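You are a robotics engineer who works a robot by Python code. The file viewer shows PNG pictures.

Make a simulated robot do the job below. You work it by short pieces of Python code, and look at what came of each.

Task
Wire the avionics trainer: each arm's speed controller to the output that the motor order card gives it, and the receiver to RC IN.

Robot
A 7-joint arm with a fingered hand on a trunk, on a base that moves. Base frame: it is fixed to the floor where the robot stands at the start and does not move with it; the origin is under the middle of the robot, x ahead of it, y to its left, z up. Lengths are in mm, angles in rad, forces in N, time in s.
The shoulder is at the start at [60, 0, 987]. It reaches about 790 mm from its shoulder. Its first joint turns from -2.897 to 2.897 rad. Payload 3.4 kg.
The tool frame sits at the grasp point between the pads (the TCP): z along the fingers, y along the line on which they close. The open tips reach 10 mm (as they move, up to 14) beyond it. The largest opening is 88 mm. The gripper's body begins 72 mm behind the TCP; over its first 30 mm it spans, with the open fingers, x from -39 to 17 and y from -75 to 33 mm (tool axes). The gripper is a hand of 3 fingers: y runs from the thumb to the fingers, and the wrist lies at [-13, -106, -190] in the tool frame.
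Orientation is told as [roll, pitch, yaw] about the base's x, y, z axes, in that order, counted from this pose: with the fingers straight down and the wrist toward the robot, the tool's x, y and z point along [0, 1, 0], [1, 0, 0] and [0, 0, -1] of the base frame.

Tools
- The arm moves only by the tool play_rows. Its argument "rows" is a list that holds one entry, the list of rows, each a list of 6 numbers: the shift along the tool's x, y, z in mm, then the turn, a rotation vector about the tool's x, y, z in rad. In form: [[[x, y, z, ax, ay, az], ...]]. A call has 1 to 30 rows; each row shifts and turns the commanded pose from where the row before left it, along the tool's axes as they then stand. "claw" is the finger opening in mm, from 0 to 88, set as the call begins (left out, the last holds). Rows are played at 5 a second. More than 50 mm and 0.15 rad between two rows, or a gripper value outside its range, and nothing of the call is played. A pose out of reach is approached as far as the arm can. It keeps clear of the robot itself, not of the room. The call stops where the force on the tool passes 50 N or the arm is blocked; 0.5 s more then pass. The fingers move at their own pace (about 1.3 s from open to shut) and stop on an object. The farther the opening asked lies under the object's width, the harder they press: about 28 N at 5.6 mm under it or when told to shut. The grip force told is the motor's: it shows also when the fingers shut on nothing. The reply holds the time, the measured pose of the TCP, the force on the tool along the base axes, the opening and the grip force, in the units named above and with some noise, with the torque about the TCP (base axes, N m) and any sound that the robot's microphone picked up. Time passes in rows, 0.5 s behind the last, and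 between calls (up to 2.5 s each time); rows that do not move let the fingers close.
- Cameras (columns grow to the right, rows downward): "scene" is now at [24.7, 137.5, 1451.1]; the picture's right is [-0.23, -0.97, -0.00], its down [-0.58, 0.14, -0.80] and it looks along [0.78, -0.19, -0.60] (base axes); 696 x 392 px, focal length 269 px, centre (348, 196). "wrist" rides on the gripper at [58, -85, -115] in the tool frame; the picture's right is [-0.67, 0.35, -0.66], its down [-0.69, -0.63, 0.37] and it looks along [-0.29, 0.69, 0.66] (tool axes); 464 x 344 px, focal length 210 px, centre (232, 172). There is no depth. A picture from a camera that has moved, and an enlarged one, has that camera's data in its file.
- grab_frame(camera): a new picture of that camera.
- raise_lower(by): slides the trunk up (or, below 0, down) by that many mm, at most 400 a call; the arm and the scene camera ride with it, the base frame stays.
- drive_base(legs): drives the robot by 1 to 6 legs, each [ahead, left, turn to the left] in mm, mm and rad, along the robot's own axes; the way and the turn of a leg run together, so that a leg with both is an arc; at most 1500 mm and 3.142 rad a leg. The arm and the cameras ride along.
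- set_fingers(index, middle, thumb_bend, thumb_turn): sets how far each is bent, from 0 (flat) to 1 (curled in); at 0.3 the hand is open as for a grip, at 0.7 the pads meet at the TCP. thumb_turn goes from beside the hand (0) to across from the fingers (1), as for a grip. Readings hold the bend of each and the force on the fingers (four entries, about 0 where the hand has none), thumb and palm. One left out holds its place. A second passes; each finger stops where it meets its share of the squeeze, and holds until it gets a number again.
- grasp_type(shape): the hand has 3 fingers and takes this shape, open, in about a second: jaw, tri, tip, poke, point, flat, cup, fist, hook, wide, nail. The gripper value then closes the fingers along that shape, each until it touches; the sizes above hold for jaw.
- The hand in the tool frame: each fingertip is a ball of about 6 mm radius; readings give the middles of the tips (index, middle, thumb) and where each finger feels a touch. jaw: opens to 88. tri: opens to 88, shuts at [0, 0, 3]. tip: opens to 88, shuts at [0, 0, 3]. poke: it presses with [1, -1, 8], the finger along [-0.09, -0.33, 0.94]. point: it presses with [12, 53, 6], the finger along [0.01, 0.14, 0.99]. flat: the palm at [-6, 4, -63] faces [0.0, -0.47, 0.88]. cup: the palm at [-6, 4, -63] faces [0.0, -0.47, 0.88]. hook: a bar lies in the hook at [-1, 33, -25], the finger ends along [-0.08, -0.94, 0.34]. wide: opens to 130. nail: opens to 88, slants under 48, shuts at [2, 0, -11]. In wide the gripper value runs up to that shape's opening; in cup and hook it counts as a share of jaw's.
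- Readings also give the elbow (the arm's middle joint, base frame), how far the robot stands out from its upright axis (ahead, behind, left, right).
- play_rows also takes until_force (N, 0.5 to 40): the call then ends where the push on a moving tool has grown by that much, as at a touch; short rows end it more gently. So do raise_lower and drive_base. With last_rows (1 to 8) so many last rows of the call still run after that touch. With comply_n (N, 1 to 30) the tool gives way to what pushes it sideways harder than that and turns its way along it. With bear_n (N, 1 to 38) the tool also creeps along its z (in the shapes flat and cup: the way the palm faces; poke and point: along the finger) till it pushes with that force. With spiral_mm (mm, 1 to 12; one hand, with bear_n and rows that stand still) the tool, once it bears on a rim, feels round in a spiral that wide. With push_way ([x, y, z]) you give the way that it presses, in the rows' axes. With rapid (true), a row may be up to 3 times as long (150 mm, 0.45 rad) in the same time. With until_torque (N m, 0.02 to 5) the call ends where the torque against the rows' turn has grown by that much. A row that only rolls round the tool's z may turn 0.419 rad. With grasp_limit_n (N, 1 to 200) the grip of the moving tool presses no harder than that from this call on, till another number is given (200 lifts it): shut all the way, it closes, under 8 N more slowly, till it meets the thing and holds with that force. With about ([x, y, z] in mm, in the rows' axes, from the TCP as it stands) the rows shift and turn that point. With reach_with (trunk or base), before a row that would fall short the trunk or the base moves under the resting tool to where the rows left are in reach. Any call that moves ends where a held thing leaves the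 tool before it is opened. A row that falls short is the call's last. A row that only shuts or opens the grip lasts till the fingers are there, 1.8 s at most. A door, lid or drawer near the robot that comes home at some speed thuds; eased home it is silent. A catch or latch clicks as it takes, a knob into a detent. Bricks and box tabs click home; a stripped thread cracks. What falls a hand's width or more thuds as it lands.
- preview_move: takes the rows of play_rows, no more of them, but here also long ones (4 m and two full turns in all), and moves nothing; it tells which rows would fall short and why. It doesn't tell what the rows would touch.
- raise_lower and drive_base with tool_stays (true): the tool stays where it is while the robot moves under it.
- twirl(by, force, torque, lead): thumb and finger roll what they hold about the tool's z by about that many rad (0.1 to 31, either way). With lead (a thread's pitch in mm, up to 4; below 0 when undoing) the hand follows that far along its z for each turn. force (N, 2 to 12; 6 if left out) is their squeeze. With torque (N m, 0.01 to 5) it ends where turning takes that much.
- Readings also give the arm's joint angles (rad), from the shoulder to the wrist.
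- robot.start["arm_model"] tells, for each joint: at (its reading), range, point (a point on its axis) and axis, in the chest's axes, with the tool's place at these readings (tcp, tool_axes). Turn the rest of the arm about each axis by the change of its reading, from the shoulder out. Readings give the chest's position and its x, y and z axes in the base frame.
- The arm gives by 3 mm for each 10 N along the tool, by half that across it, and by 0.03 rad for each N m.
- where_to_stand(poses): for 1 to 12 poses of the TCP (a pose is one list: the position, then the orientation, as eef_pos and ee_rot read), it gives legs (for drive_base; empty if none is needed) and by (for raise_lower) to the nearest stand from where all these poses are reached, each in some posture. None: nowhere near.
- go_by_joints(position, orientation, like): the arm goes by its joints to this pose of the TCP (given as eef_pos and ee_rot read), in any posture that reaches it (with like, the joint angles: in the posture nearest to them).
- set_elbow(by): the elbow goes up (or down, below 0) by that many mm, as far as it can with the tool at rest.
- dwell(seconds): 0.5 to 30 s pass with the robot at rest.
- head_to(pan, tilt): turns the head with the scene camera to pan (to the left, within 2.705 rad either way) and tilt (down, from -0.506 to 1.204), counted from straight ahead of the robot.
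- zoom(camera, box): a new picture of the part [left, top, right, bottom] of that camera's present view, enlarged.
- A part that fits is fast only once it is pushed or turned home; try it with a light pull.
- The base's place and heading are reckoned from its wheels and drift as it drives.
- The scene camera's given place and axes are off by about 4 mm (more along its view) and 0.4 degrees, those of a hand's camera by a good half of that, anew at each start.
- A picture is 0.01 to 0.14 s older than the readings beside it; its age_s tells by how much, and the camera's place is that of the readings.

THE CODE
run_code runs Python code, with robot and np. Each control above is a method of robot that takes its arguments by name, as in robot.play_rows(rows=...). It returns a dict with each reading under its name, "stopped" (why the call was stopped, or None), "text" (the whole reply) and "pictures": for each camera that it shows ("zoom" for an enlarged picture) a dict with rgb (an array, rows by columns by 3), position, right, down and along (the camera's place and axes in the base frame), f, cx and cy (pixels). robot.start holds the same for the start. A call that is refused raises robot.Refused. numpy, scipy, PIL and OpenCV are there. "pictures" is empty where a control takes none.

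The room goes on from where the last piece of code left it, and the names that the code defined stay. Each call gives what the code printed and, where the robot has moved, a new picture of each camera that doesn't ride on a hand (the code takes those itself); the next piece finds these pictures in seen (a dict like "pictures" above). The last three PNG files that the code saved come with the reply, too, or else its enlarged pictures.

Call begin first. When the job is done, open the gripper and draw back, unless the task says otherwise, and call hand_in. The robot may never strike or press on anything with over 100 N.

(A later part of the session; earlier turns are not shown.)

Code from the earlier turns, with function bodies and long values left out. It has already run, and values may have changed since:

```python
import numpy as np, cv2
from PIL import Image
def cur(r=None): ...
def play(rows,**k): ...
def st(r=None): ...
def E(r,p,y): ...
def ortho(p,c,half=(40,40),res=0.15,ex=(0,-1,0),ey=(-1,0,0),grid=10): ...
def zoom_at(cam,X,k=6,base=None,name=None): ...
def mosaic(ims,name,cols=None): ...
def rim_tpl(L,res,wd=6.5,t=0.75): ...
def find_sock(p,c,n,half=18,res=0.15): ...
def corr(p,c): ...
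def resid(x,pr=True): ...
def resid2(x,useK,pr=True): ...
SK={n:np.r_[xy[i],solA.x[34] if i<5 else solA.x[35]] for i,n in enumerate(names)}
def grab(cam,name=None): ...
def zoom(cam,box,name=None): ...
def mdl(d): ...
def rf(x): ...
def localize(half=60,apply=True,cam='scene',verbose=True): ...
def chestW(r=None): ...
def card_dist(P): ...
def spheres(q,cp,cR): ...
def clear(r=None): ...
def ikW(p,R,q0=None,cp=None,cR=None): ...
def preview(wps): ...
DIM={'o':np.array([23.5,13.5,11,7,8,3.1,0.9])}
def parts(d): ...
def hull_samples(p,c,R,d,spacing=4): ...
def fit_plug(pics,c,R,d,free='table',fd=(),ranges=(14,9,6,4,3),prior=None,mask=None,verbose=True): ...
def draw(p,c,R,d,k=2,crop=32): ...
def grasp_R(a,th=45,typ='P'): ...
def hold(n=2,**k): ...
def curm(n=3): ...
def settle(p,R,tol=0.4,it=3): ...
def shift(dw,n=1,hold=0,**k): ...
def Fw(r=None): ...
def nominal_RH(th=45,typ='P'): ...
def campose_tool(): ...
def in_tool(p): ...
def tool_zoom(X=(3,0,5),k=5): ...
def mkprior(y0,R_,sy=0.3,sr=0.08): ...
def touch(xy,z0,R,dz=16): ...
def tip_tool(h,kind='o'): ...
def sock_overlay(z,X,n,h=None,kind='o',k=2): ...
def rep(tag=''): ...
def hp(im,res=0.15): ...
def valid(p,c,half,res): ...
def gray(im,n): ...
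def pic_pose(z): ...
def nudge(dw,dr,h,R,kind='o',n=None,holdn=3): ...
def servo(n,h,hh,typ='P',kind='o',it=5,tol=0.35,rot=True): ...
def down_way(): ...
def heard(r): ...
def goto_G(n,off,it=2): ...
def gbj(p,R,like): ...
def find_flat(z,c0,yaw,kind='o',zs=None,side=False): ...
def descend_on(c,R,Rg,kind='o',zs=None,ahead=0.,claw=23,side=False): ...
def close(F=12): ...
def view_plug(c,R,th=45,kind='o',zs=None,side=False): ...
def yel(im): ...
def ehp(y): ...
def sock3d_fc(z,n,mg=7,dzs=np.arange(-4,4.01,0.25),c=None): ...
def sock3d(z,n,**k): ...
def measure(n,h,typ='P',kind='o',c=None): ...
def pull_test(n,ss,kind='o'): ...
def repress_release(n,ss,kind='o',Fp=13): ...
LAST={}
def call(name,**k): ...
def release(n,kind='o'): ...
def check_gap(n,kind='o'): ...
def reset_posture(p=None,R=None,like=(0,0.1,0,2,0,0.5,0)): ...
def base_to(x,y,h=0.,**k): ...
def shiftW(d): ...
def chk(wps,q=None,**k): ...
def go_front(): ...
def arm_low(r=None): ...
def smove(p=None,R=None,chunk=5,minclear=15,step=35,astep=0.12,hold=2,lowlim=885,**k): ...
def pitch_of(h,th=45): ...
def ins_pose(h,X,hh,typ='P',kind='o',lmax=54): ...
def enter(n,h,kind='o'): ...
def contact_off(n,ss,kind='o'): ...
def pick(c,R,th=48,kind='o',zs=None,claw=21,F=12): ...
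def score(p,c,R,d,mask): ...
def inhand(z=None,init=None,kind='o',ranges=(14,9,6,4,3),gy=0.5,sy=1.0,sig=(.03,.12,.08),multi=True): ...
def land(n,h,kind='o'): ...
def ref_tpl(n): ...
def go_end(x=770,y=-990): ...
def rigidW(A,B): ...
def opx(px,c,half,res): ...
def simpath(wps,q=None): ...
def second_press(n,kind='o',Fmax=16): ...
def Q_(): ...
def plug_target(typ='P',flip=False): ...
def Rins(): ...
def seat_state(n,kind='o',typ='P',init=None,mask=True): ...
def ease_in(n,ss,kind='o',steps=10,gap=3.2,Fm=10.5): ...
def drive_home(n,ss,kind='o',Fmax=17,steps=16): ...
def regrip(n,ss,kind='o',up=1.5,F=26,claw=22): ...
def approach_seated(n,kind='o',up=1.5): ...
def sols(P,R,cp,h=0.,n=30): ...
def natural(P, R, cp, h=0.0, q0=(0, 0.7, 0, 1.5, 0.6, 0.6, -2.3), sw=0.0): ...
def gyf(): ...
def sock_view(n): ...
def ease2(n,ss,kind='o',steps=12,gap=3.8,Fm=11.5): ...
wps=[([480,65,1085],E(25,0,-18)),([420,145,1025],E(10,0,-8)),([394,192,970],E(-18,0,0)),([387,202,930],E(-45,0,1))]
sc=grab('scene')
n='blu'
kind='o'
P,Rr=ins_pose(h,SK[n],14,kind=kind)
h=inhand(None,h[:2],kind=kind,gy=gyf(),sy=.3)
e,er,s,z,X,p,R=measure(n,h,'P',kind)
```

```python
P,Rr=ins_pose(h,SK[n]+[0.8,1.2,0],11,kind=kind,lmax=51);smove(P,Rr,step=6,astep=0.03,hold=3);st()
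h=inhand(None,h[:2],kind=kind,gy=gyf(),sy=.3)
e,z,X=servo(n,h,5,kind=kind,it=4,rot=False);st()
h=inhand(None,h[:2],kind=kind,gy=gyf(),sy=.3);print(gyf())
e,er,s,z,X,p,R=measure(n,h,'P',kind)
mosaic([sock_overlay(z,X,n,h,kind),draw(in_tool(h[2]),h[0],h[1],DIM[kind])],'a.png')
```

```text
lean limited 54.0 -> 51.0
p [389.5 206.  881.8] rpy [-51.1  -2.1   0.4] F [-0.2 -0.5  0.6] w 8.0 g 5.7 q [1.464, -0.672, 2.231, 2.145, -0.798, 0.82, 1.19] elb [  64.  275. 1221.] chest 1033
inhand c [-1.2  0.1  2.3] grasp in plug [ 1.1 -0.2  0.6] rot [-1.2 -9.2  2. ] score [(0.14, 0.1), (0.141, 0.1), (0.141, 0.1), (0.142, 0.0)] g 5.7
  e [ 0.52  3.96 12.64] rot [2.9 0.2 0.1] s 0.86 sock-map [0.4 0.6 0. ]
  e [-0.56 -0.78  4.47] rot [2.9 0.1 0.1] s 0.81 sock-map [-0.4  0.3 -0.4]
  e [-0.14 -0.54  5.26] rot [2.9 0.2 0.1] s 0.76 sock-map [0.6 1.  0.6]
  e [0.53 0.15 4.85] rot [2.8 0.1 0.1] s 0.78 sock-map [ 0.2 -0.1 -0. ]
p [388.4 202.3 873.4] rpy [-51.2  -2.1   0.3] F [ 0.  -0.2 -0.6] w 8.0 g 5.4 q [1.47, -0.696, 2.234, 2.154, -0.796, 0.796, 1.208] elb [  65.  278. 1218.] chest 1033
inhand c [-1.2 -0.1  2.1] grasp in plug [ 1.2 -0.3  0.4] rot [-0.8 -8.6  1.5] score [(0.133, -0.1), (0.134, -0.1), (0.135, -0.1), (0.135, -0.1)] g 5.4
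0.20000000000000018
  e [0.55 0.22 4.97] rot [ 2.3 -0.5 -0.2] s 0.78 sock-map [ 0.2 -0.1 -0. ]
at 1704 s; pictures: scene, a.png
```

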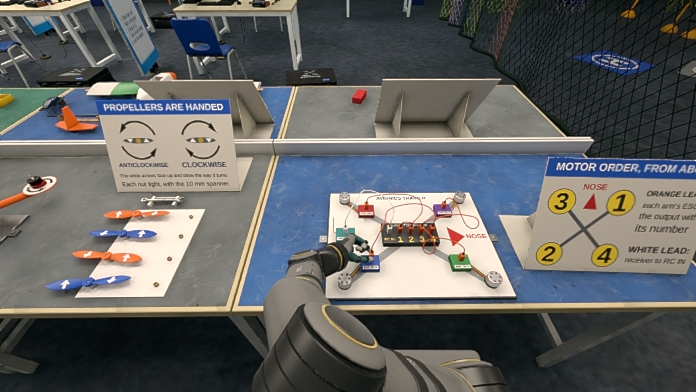

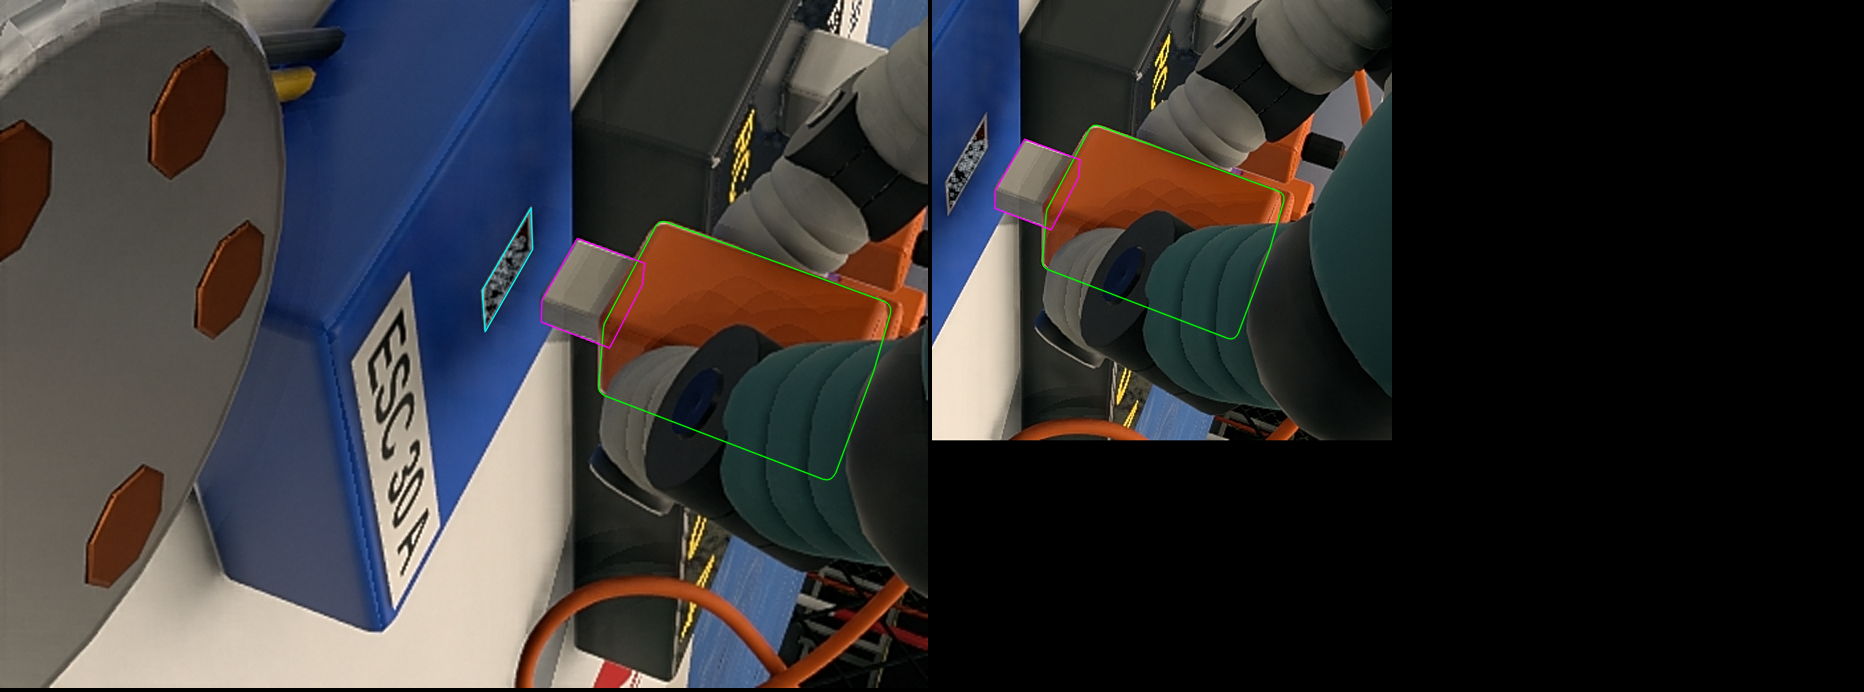

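```python
ss,e,hc,oi=land(n,h,kind);st()
zz=zoom_at('wrist',SK[n]+[0,0,4],9)
mosaic([ss['im'],oi,zz['rgb']],'a.png')
```

```text
e [0.55 0.22 4.97] rot [ 2.3 -0.5 -0.2] s 0.78 sock-map [ 0.2 -0.1 -0. ]
  e [0.64 0.69 1.1 ] rot [ 2.4 -0.4 -0.3] s 0.78 sock-map [ 0.3 -0.3 -1.5]
  e [ 0.13 -0.45  1.81] rot [ 2.4 -0.5 -0.2] s 0.85 sock-map [1.1 0.1 0.2]
  e [-0.34  0.51  2.49] rot [ 2.4 -0.4 -0.2] s 0.77 sock-map [ 0.3  0.9 -0.8]
  e [-0.95 -0.38  2.23] rot [ 2.3 -0.4 -0.2] s 0.79 sock-map [ 1.1  0.9 -0.3]
STOPPED play_rows stopped in row 5: the force on the tool changed by as much as was aske
  gap 7.9 c-X [-0.8 -0.3 19.6] tilt [-1.1  0.2 -0.3] G-X [-0.2 -1.1 17.9] s 0.85 q 0.04 F [1.  0.2 1. ] g 5.5
contact tip off [ 2.31 -5.01  0.  ] tilt [-2.4 -0.2 -0.3] c in tool [-2.4  2.4  4.6] q 0.033
p [387.5 201.6 871. ] rpy [-51.2  -2.1   0.3] F [0.1 0.2 0.7] w 8.5 g 5.5 q [1.47, -0.714, 2.236, 2.157, -0.789, 0.782, 1.216] elb [  64.  280. 1216.] chest 1033
at 1709 s; pictures: scene, a.png
```

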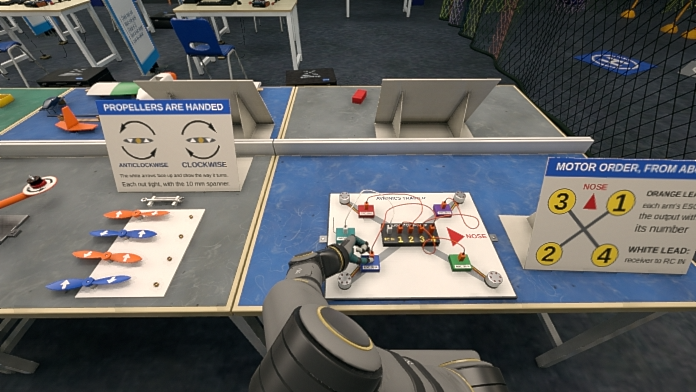

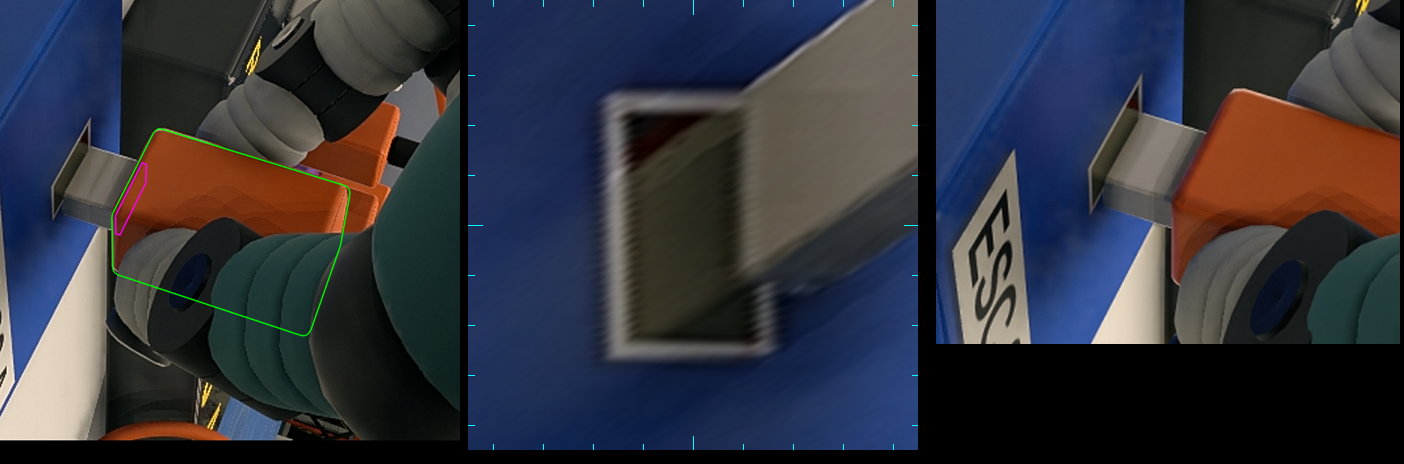

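```python
def reland(n,kind,off,h,F=2.2):
    ha=inhand(None,h[:2],kind=kind,gy=gyf(),sy=.15)
    shift([0,0,2.8],hold=3)
    hb=inhand(None,ha[:2],kind=kind,gy=gyf(),sy=.15);p,Rt=cur()
    dt=Rt@(tip_tool(hb,kind)-tip_tool(ha,kind));print('tip moved in hand',dt.round(2))
    shift([-off[0]-dt[0],-off[1]-dt[1],0],hold=2)
    r=shift([0,0,-6],n=6,until_force=F);r=hold(3)
    LAST.pop(n,None);ss=seat_state(n,kind,init=hb[:2]);st()
    zz=zoom_at('wrist',SK[n]+[0,0,4],9)
    mosaic([ss['im'],ortho(ss['z'],ss['X'],(9,9),0.04,grid=2),zz['rgb']],'a.png');return ss,hb
ss,h=reland(n,kind,(1.55,-3.7),h)
```

```text
inhand c [-1.7  1.3  3.1] grasp in plug [ 1.  -0.   1.6] rot [-0.5 -6.2  3. ] score [(0.127, 1.3), (0.128, 1.3), (0.131, 1.3), (0.131, 1.3)] g 5.5
inhand c [-1.   0.4  2.4] grasp in plug [0.8 0.  0.5] rot [-0.1 -7.7  3.9] score [(0.136, 0.4), (0.137, 0.4), (0.137, 0.4), (0.137, 0.4)] g 5.4
tip moved in hand [-1.14  1.51 -0.16]
STOPPED play_rows stopped in row 6: the force on the tool changed by as much as was aske
  gap 5.7 c-X [ 0.7 -1.3 17.4] tilt [ 4.4  1.5 -0.2] G-X [-1.   2.  17.3] s 0.64 q 0.04 F [-1.   0.2  0.8] g 5.8
p [387.8 203.3 867.9] rpy [-51.2  -2.1   0.3] F [-0.9  0.1 -0.2] w 8.8 g 5.8 q [1.468, -0.719, 2.239, 2.15, -0.778, 0.787, 1.211] elb [  62.  280. 1214.] chest 1033
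at 1713 s; pictures: scene, a.png
```

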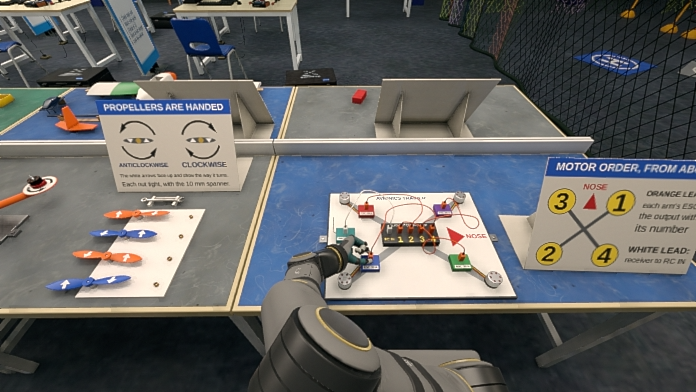

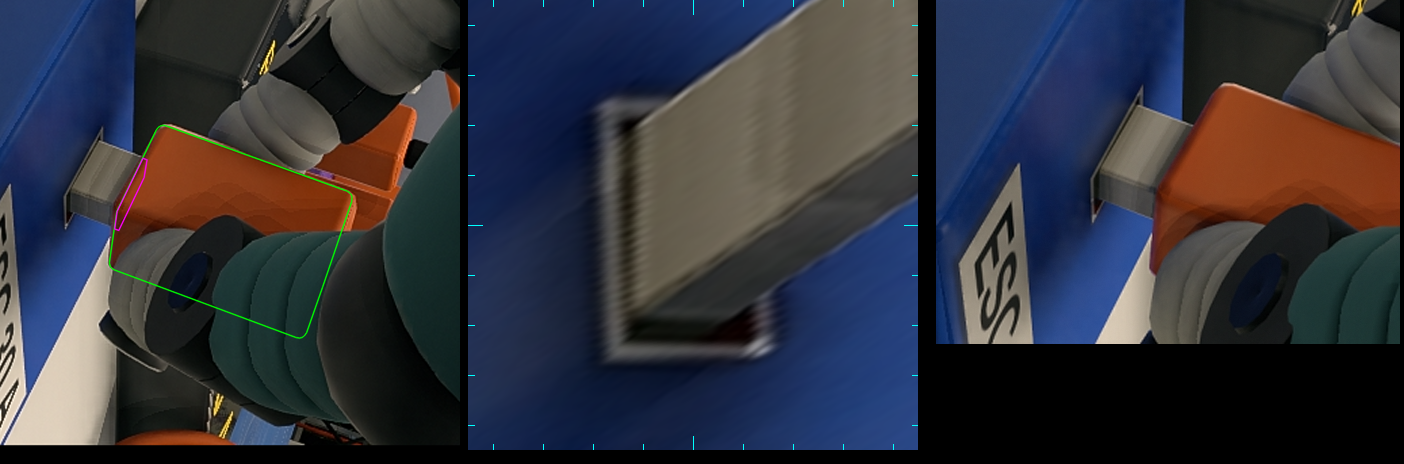

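```python
ss,ims=ease2(n,ss,kind,steps=11);st()
zz=zoom_at('wrist',SK[n]+[0,0,8],7)
mosaic([ims[len(ims)//2],ims[-1],zz['rgb']],'a.png')
```

```text
gap 5.6 c-X [ 0.7 -1.5 17.2] tilt [ 5.1  1.9 -0.1] G-X [-1.4  2.  16.4] s 0.68 q 0.04 F [0.3 0.3 2.1] g 9.3
  gap 5.5 c-X [ 0.7 -1.6 17.2] tilt [ 5.3  2.1 -0.2] G-X [-1.4  1.9 16.4] s 0.69 q 0.04 F [0.4 0.5 2.1] g 5.7
  gap 5.6 c-X [-0.6  1.  17.2] tilt [-3.2 -2.6 -0.6] G-X [-2.   3.4 15.7] s 0.68 q 0.03 F [ 0.2 -0.2  3.1] g 11.4
  gap 5.3 c-X [-0.   1.2 16.9] tilt [-4.  -1.  -0.1] G-X [-1.3  2.6 14.8] s 0.68 q 0.04 F [0.1 0.8 5.5] g 12.0
  gap 4.6 c-X [ 0.8  1.1 16.3] tilt [-3.4  2.2  0.1] G-X [-1.   3.3 14.1] s 0.67 q 0.03 F [0.  0.7 5.9] g 12.3
  gap 3.9 c-X [ 0.2  0.8 15.5] tilt [-2.7  0.2 -0.1] G-X [-1.2  2.4 13.4] s 0.69 q 0.04 F [0.7 0.6 7.2] g 12.3
  gap 3.8 c-X [ 0.3  0.7 15.5] tilt [-2.4  0.4 -0.1] G-X [-1.2  2.5 13.4] s 0.68 q 0.03 F [-0.4  0.8  7.5] g 12.7
  gap 3.3 c-X [-0.5  0.8 14.9] tilt [-3.6 -2.1 -0.1] G-X [-1.7  2.5 12.8] s 0.65 q 0.03 F [0.1 1.  9.2] g 12.4
p [385.3 205.  864.9] rpy [-51.2  -2.2   0.3] F [-0.9  1.3  8.4] w 8.6 g 12.4 q [1.471, -0.738, 2.246, 2.147, -0.771, 0.778, 1.22] elb [  65.  287. 1212.] chest 1033
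at 1721 s; pictures: scene, a.png
```

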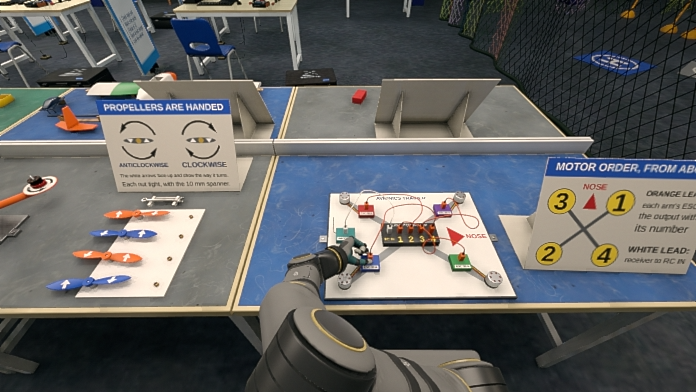

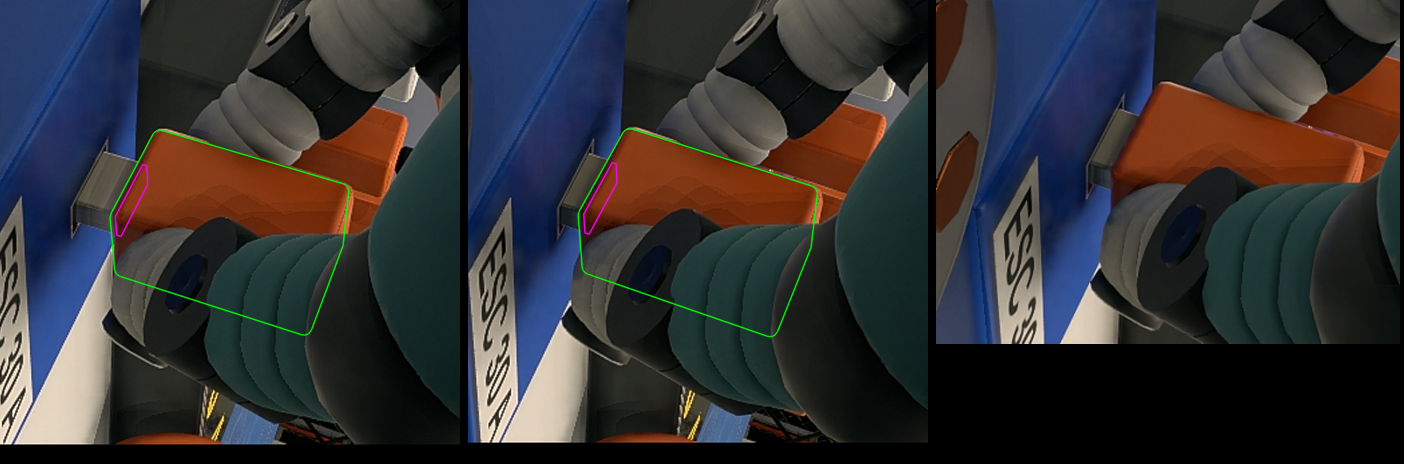

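```python
ss['off'][:2]*=0.3
ss,im0=regrip(n,ss,kind,claw=23);st()
ss,ims=drive_home(n,ss,kind);st()
mosaic([im0,ims[0],ims[-1]],'a.png')
```

```text
regrip dG [ 1.6 -1.3  2.6]
  regrip dG [-1.  -0.6  0.6]
  gap 3.2 c-X [-0.4  0.3 14.9] tilt [-1.2 -1.6 -0.3] G-X [-0.8  0.6 16.7] s 0.74 q 0.04 F [-0.2 -0.   0.2] g 0.0
  gap 3.5 c-X [ 0.2  0.6 15.1] tilt [-2.2  1.1 -1. ] G-X [-0.6  0.5 16.6] s 0.73 q 0.02 F [ 0.3 -0.1  0.1] g 25.9
p [387.5 203.  869.4] rpy [-44.9  -0.1   1.4] F [-0.1 -0.  -0.2] w 6.4 g 25.9 q [1.459, -0.628, 2.19, 2.206, -0.787, 0.693, 1.197] elb [  64.  265. 1232.] chest 1033
  gap 3.7 c-X [ 0.4  0.2 15.3] tilt [-0.4  1.7 -0.7] G-X [-0.4  0.1 16.6] s 0.75 q 0.03 F [-0.3  0.6  0.8] g 25.6
  gap 3.7 c-X [ 0.3 -0.4 15.3] tilt [ 1.5  1.9 -0.4] G-X [-0.4 -0.6 15.8] s 0.79 q 0.03 F [0.9 0.9 5.1] g 26.4
  gap 3.7 c-X [ 0.2 -0.1 15.3] tilt [ 0.9  1.5 -0.3] G-X [-0.7 -0.5 15.6] s 0.8 q 0.04 F [1.3 0.2 6.9] g 25.9
   >> ['heard: snap'] t 1734.1
  gap 1.6 c-X [-0.1  0.3 13.2] tilt [-0.7  1.3  0.2] G-X [-0.7 -0.4 13.3] s 0.71 q 0.04 F [1.  0.6 6.7] g 25.8
  gap 0.7 c-X [-0.3  0.3 12.4] tilt [-1.1  0.3  0.1] G-X [-0.1 -1.3 12.3] s 0.98 q 0.05 F [-0.2  1.   8.5] g 26.3
  gap 0.3 c-X [-0.1  0.4 12. ] tilt [-2.1  1.   0. ] G-X [ 0.3 -1.2 11.4] s 0.98 q 0.04 F [-1.4  1.5 11.7] g 26.2
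  gap 0.3 c-X [-0.3  0.5 12. ] tilt [-1.8  0.5 -0. ] G-X [ 0.4 -1.4 11.2] s 0.98 q 0.03 F [-1.5  1.3 13. ] g 26.2
  gap -0.0 c-X [-0.   0.1 11.6] tilt [-0.9  0.9 -0.5] G-X [ 0.2 -1.  10.2] s 0.98 q 0.04 F [-2.6  1.9 17.6] g 26.2
p [387.9 204.1 862.9] rpy [-45.   -0.3   1.3] F [-2.3  2.2 17.5] w 6.2 g 26.2 q [1.468, -0.66, 2.201, 2.201, -0.778, 0.675, 1.21] elb [  67.  270. 1225.] chest 1032
at 1738 s; pictures: scene, a.png
```

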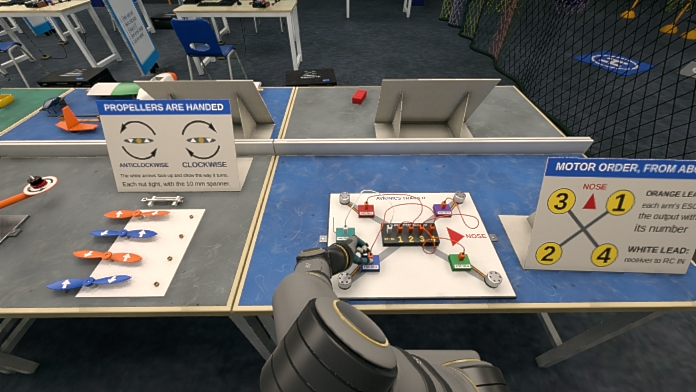

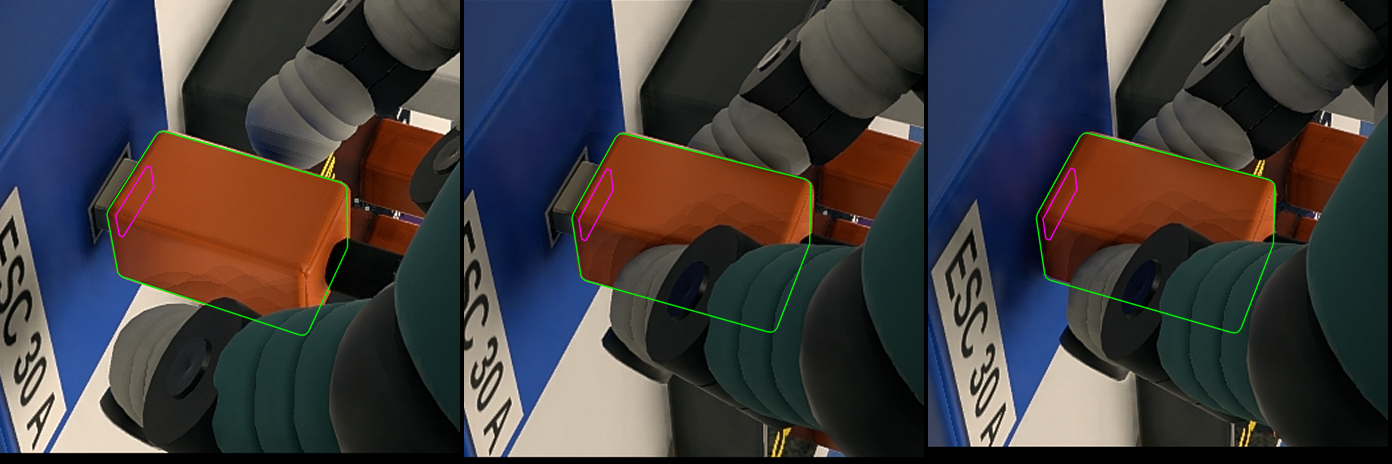

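```python
z,im=release(n,kind);st()
p,Rt=cur();shift(-Rt[:,2]*45,n=4,hold=3);st()
wr=grab('wrist');ims=[im]
for m in ['blu','rx','red','grn']: ims.append(zoom_at('wrist',SK[m]+[0,0,10],7,wr)['rgb'])
ims.append(zoom_at('wrist',SK['2']+[0,0,10],4,wr)['rgb'])
mosaic(ims,'a.png',3)
```

```text
released gap -0.1 0.99 0.05
p [386.2 213.8 879.2] rpy [-44.8  -0.1   1.4] F [-0.5 -0.5 -0.6] w 26.6 g 0.0 q [1.436, -0.602, 2.182, 2.178, -0.763, 0.74, 1.157] elb [  59.  260. 1236.] chest 1032
p [385.8 245.7 911. ] rpy [-44.8  -0.1   1.4] F [ 0.4 -0.2 -0.1] w 26.6 g 0.0 q [1.405, -0.548, 2.183, 2.075, -0.71, 0.878, 1.061] elb [  58.  247. 1245.] chest 1032
at 1746 s; pictures: scene, a.png
```

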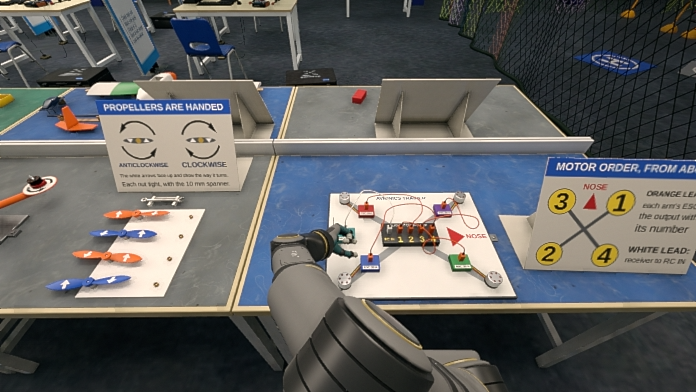

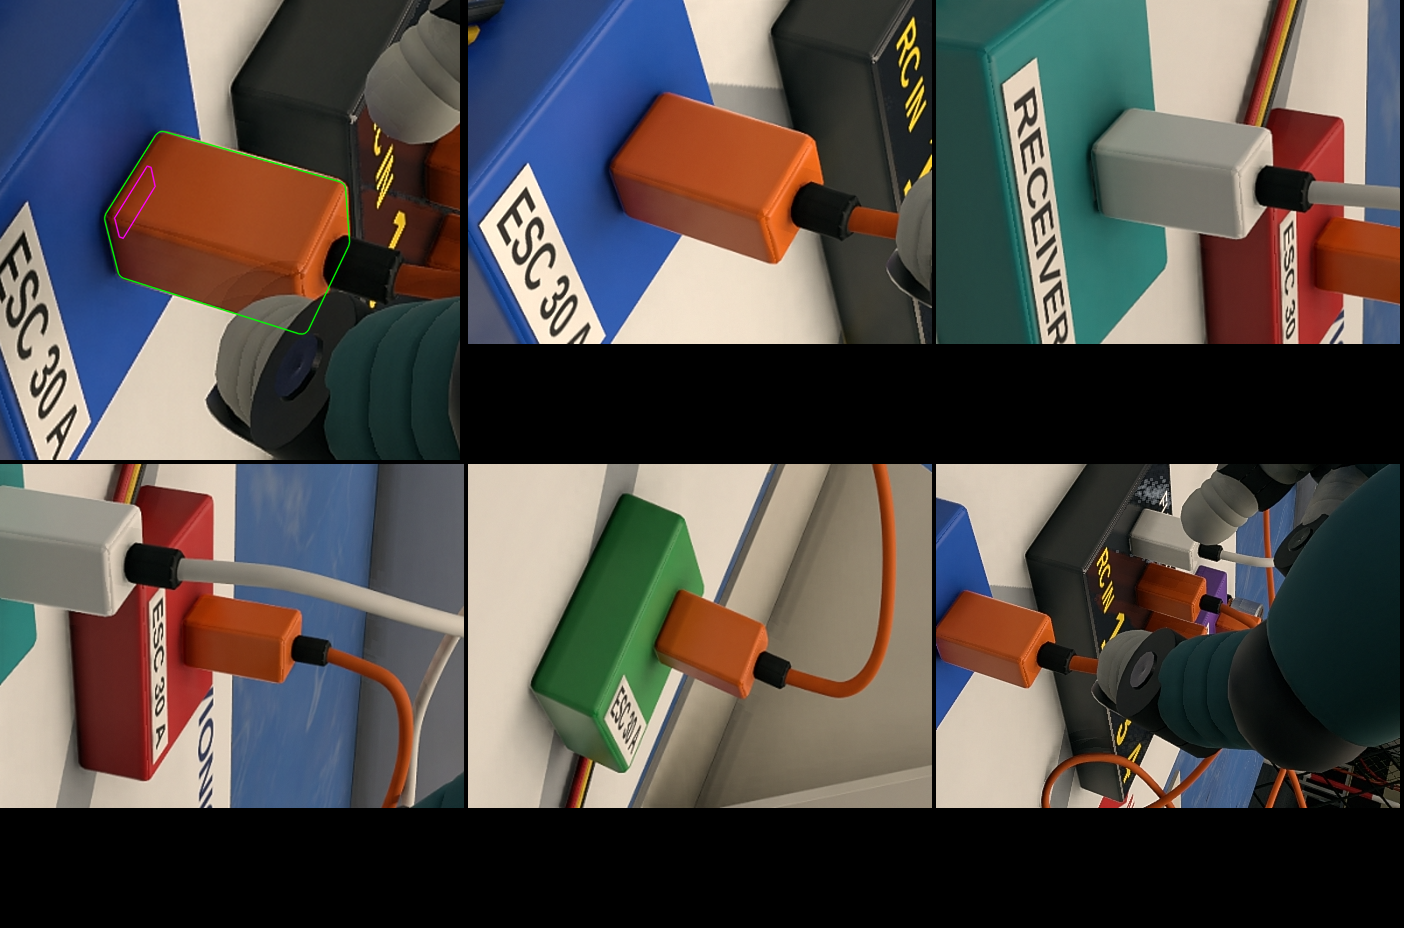

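```python
p,Rt=cur();smove(p+[-5,0,45],Rt);base_to(-140,95);base_to(-140,-70)
p,Rt=cur();smove([p[0],p[1],890],Rt);hold(3);st()
wr=grab('wrist');ims=[]
def upright(z):
    up=np.array([0,0,1.]);a_=np.degrees(np.arctan2(up@z['right'],-(up@z['down'])))
    im=np.clip(255*(z['rgb']/255.)**0.75,0,255).astype(np.uint8);return np.array(Image.fromarray(im).rotate(a_,Image.BICUBIC,expand=True))
for m in ['RC','2','4','pur']:
    zz=zoom_at('wrist',SK[m]+[0,-7 if m=='RC' else 0,10],7,wr);ims.append(upright(zz))
mosaic(ims,'a.png',2);mosaic([wr['rgb']],'b.png')
```

```text
base [-141.   94. 1033.] 0.003
base [-139.  -67. 1034.] 0.004
p [247.5  85.  888.6] rpy [-44.7  -0.1   1.6] F [0.  0.1 0.2] w 26.6 g 0.0 q [1.426, -0.613, 2.225, 2.084, -0.691, 0.836, 1.11] elb [ -77.   99. 1233.] chest 1033
at 1752 s; pictures: scene, a.png, b.png
```

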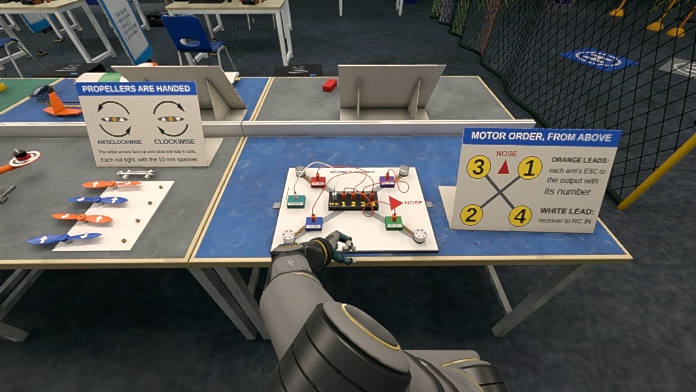

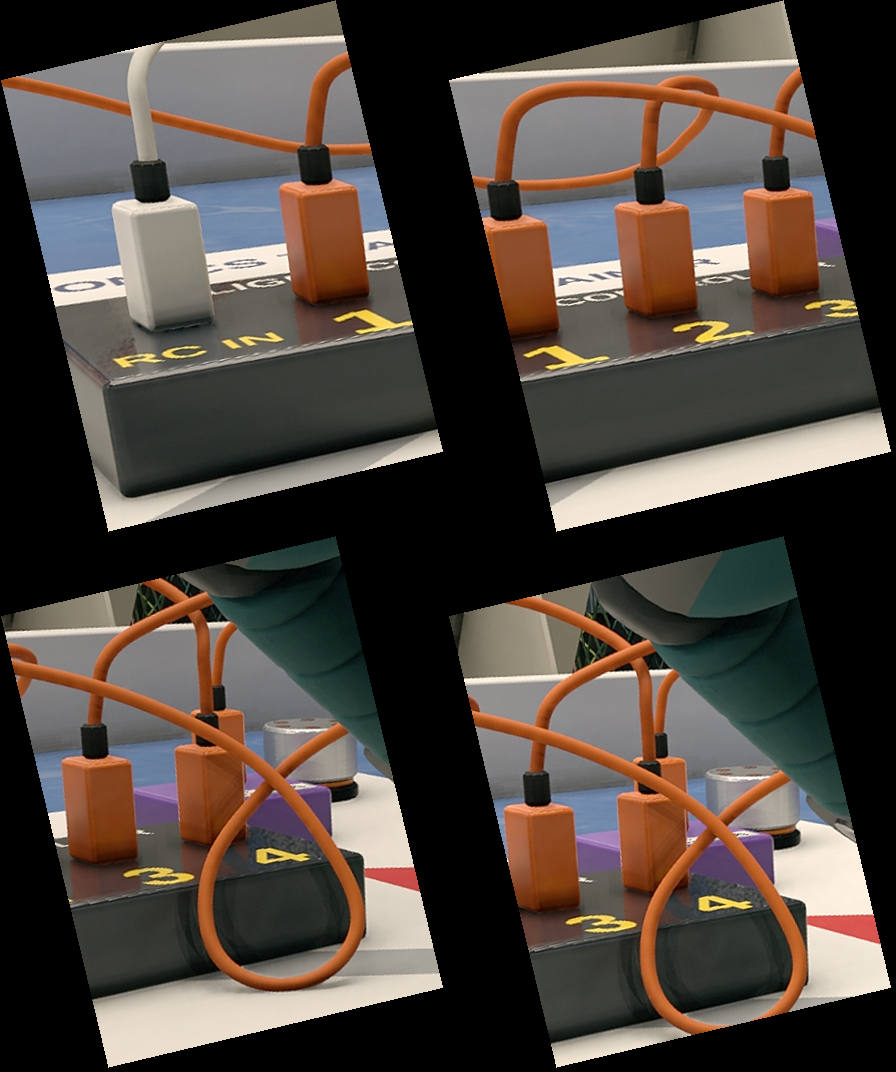

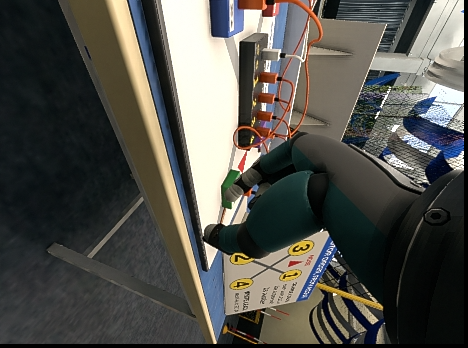

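```python
p,Rt=cur();smove(p+[-15,0,5],Rt);base_to(-140,-290);hold(3);st();print(clear())
wr=grab('wrist');ims=[]
for m in ['pur','4','grn','red']:
    zz=zoom_at('wrist',SK[m]+[0,0,10],8,wr);ims.append(upright(zz))
mosaic(ims,'a.png',2)
```

```text
base [-140. -299. 1033.] 0.009
p [ 228.2 -143.   893.7] rpy [-44.8  -0.1   1.8] F [0.  0.  0.7] w 26.6 g 0.1 q [1.36, -0.572, 2.203, 2.124, -0.698, 0.867, 1.131] elb [ -88. -142. 1239.] chest 1033
(162, 22)
at 1756 s; pictures: scene, a.png
```

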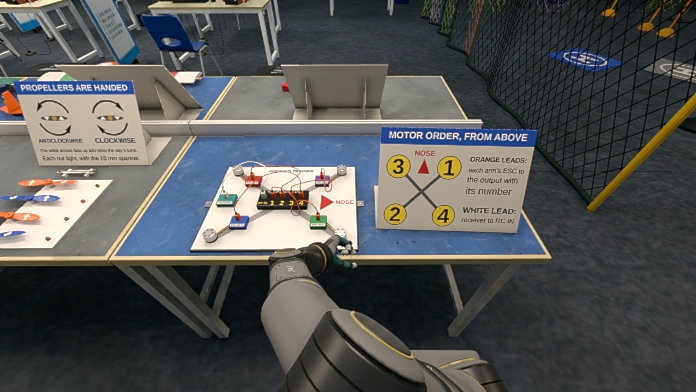

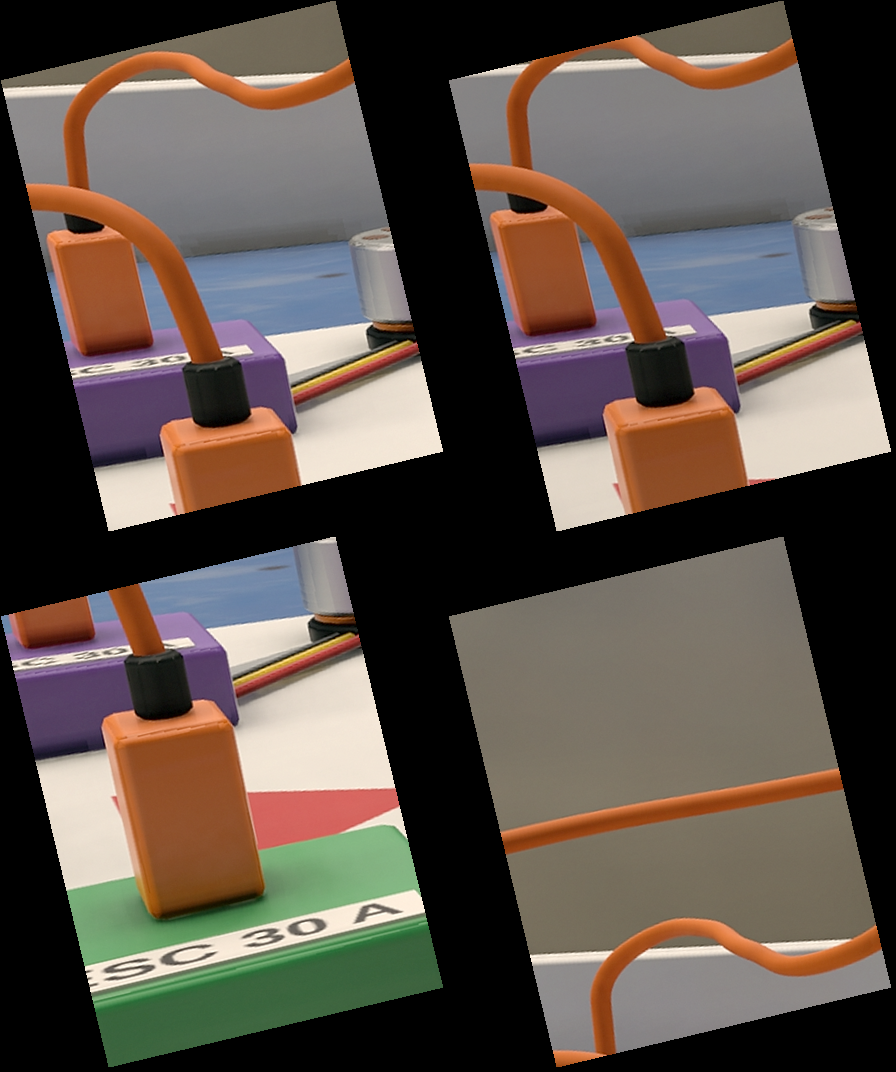

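```python
p,Rt=cur();smove([225,-170,1100],E(-30,0,0));smove([240,-380,1200],E(0,-15,0));st()
reset_posture([250,-420,1200],E(0,-15,0))
hold(8,claw=88);base_to(-140,0);call('head_to',pan=0.05,tilt=0.72);call('dwell',seconds=3);st();print(clear())
sc=grab('scene');z1=zoom_at('scene',[490,80,870],3.2,sc)
mosaic([cv2.resize(z1['rgb'],None,fx=2,fy=2,interpolation=cv2.INTER_CUBIC)],'a.png')
```

```text
p [ 242.2 -378.7 1201. ] rpy [  0.2 -15.1   0. ] F [-0.7 -0.8  0.3] w 26.6 g 0.2 q [1.733, 1.216, 2.56, 1.957, -1.25, 1.463, 0.571] elb [ -95. -535. 1150.] chest 1033
p [ 250.1 -418.8 1199.4] rpy [  0.2 -14.9   0.1] F [ 0.3 -0.1  0.3] w 26.6 g 0.1 q [0.124, -0.476, -0.339, 1.881, 0.288, 0.908, -0.567] elb [-170. -299. 1282.] chest 1033
base [-140.    5. 1033.] 0.009
p [ 251.5 -116.1 1198.9] rpy [  0.1 -14.7   0.1] F [-0.4 -1.3  0.5] w 82.8 g 0.0 q [0.126, -0.475, -0.337, 1.881, 0.288, 0.908, -0.565] elb [-172.    5. 1282.] chest 1033
(315, 22)
at 1779 s; pictures: scene, a.png
```

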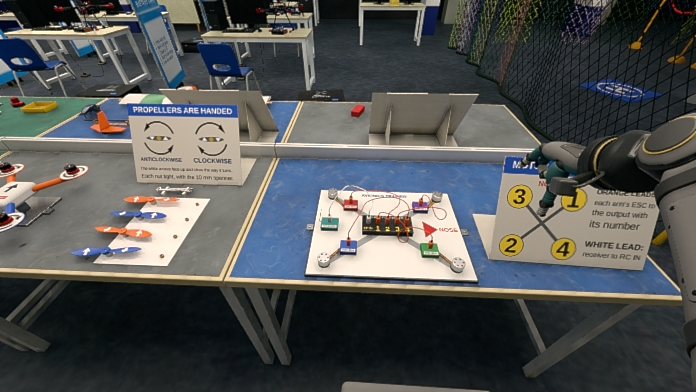

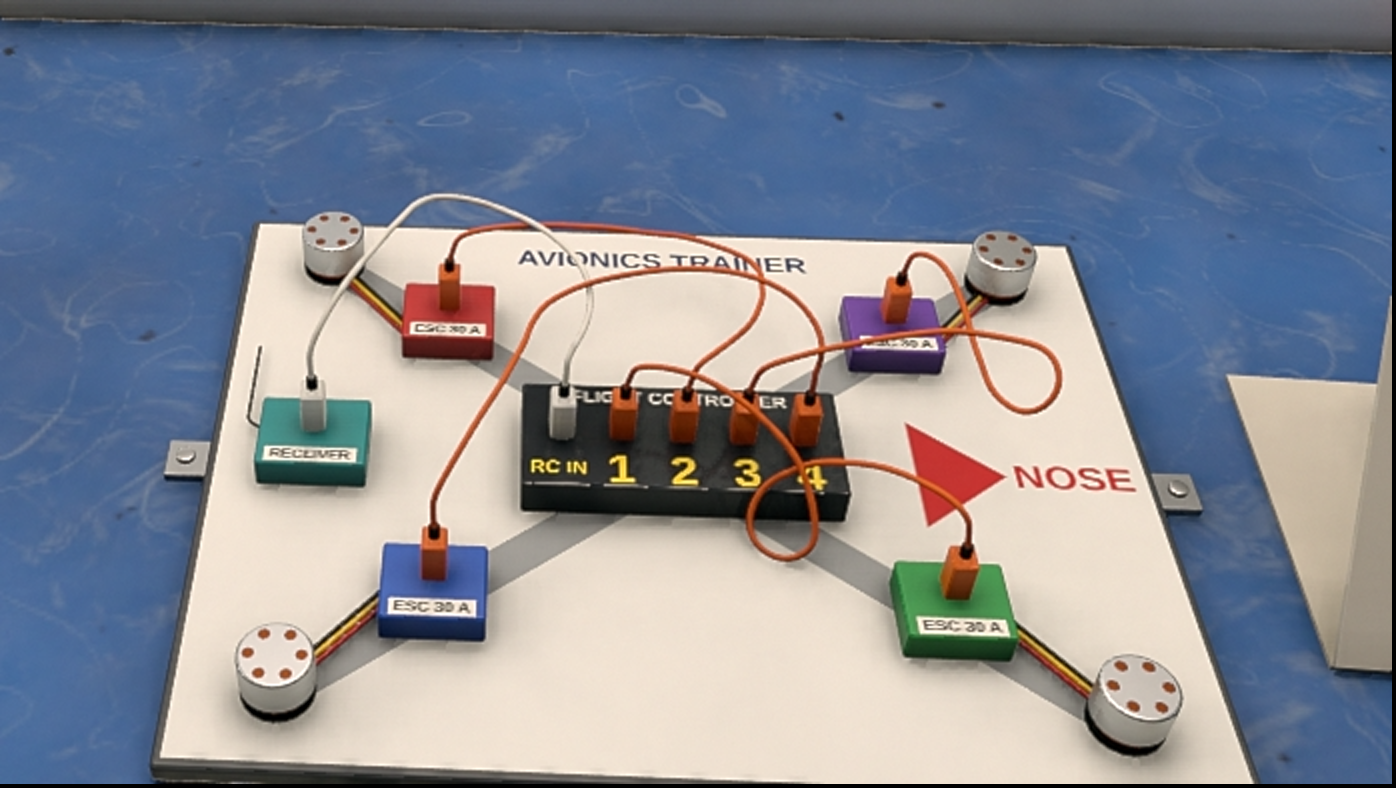

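Request:
hand_in()

```text
Handed in.
```

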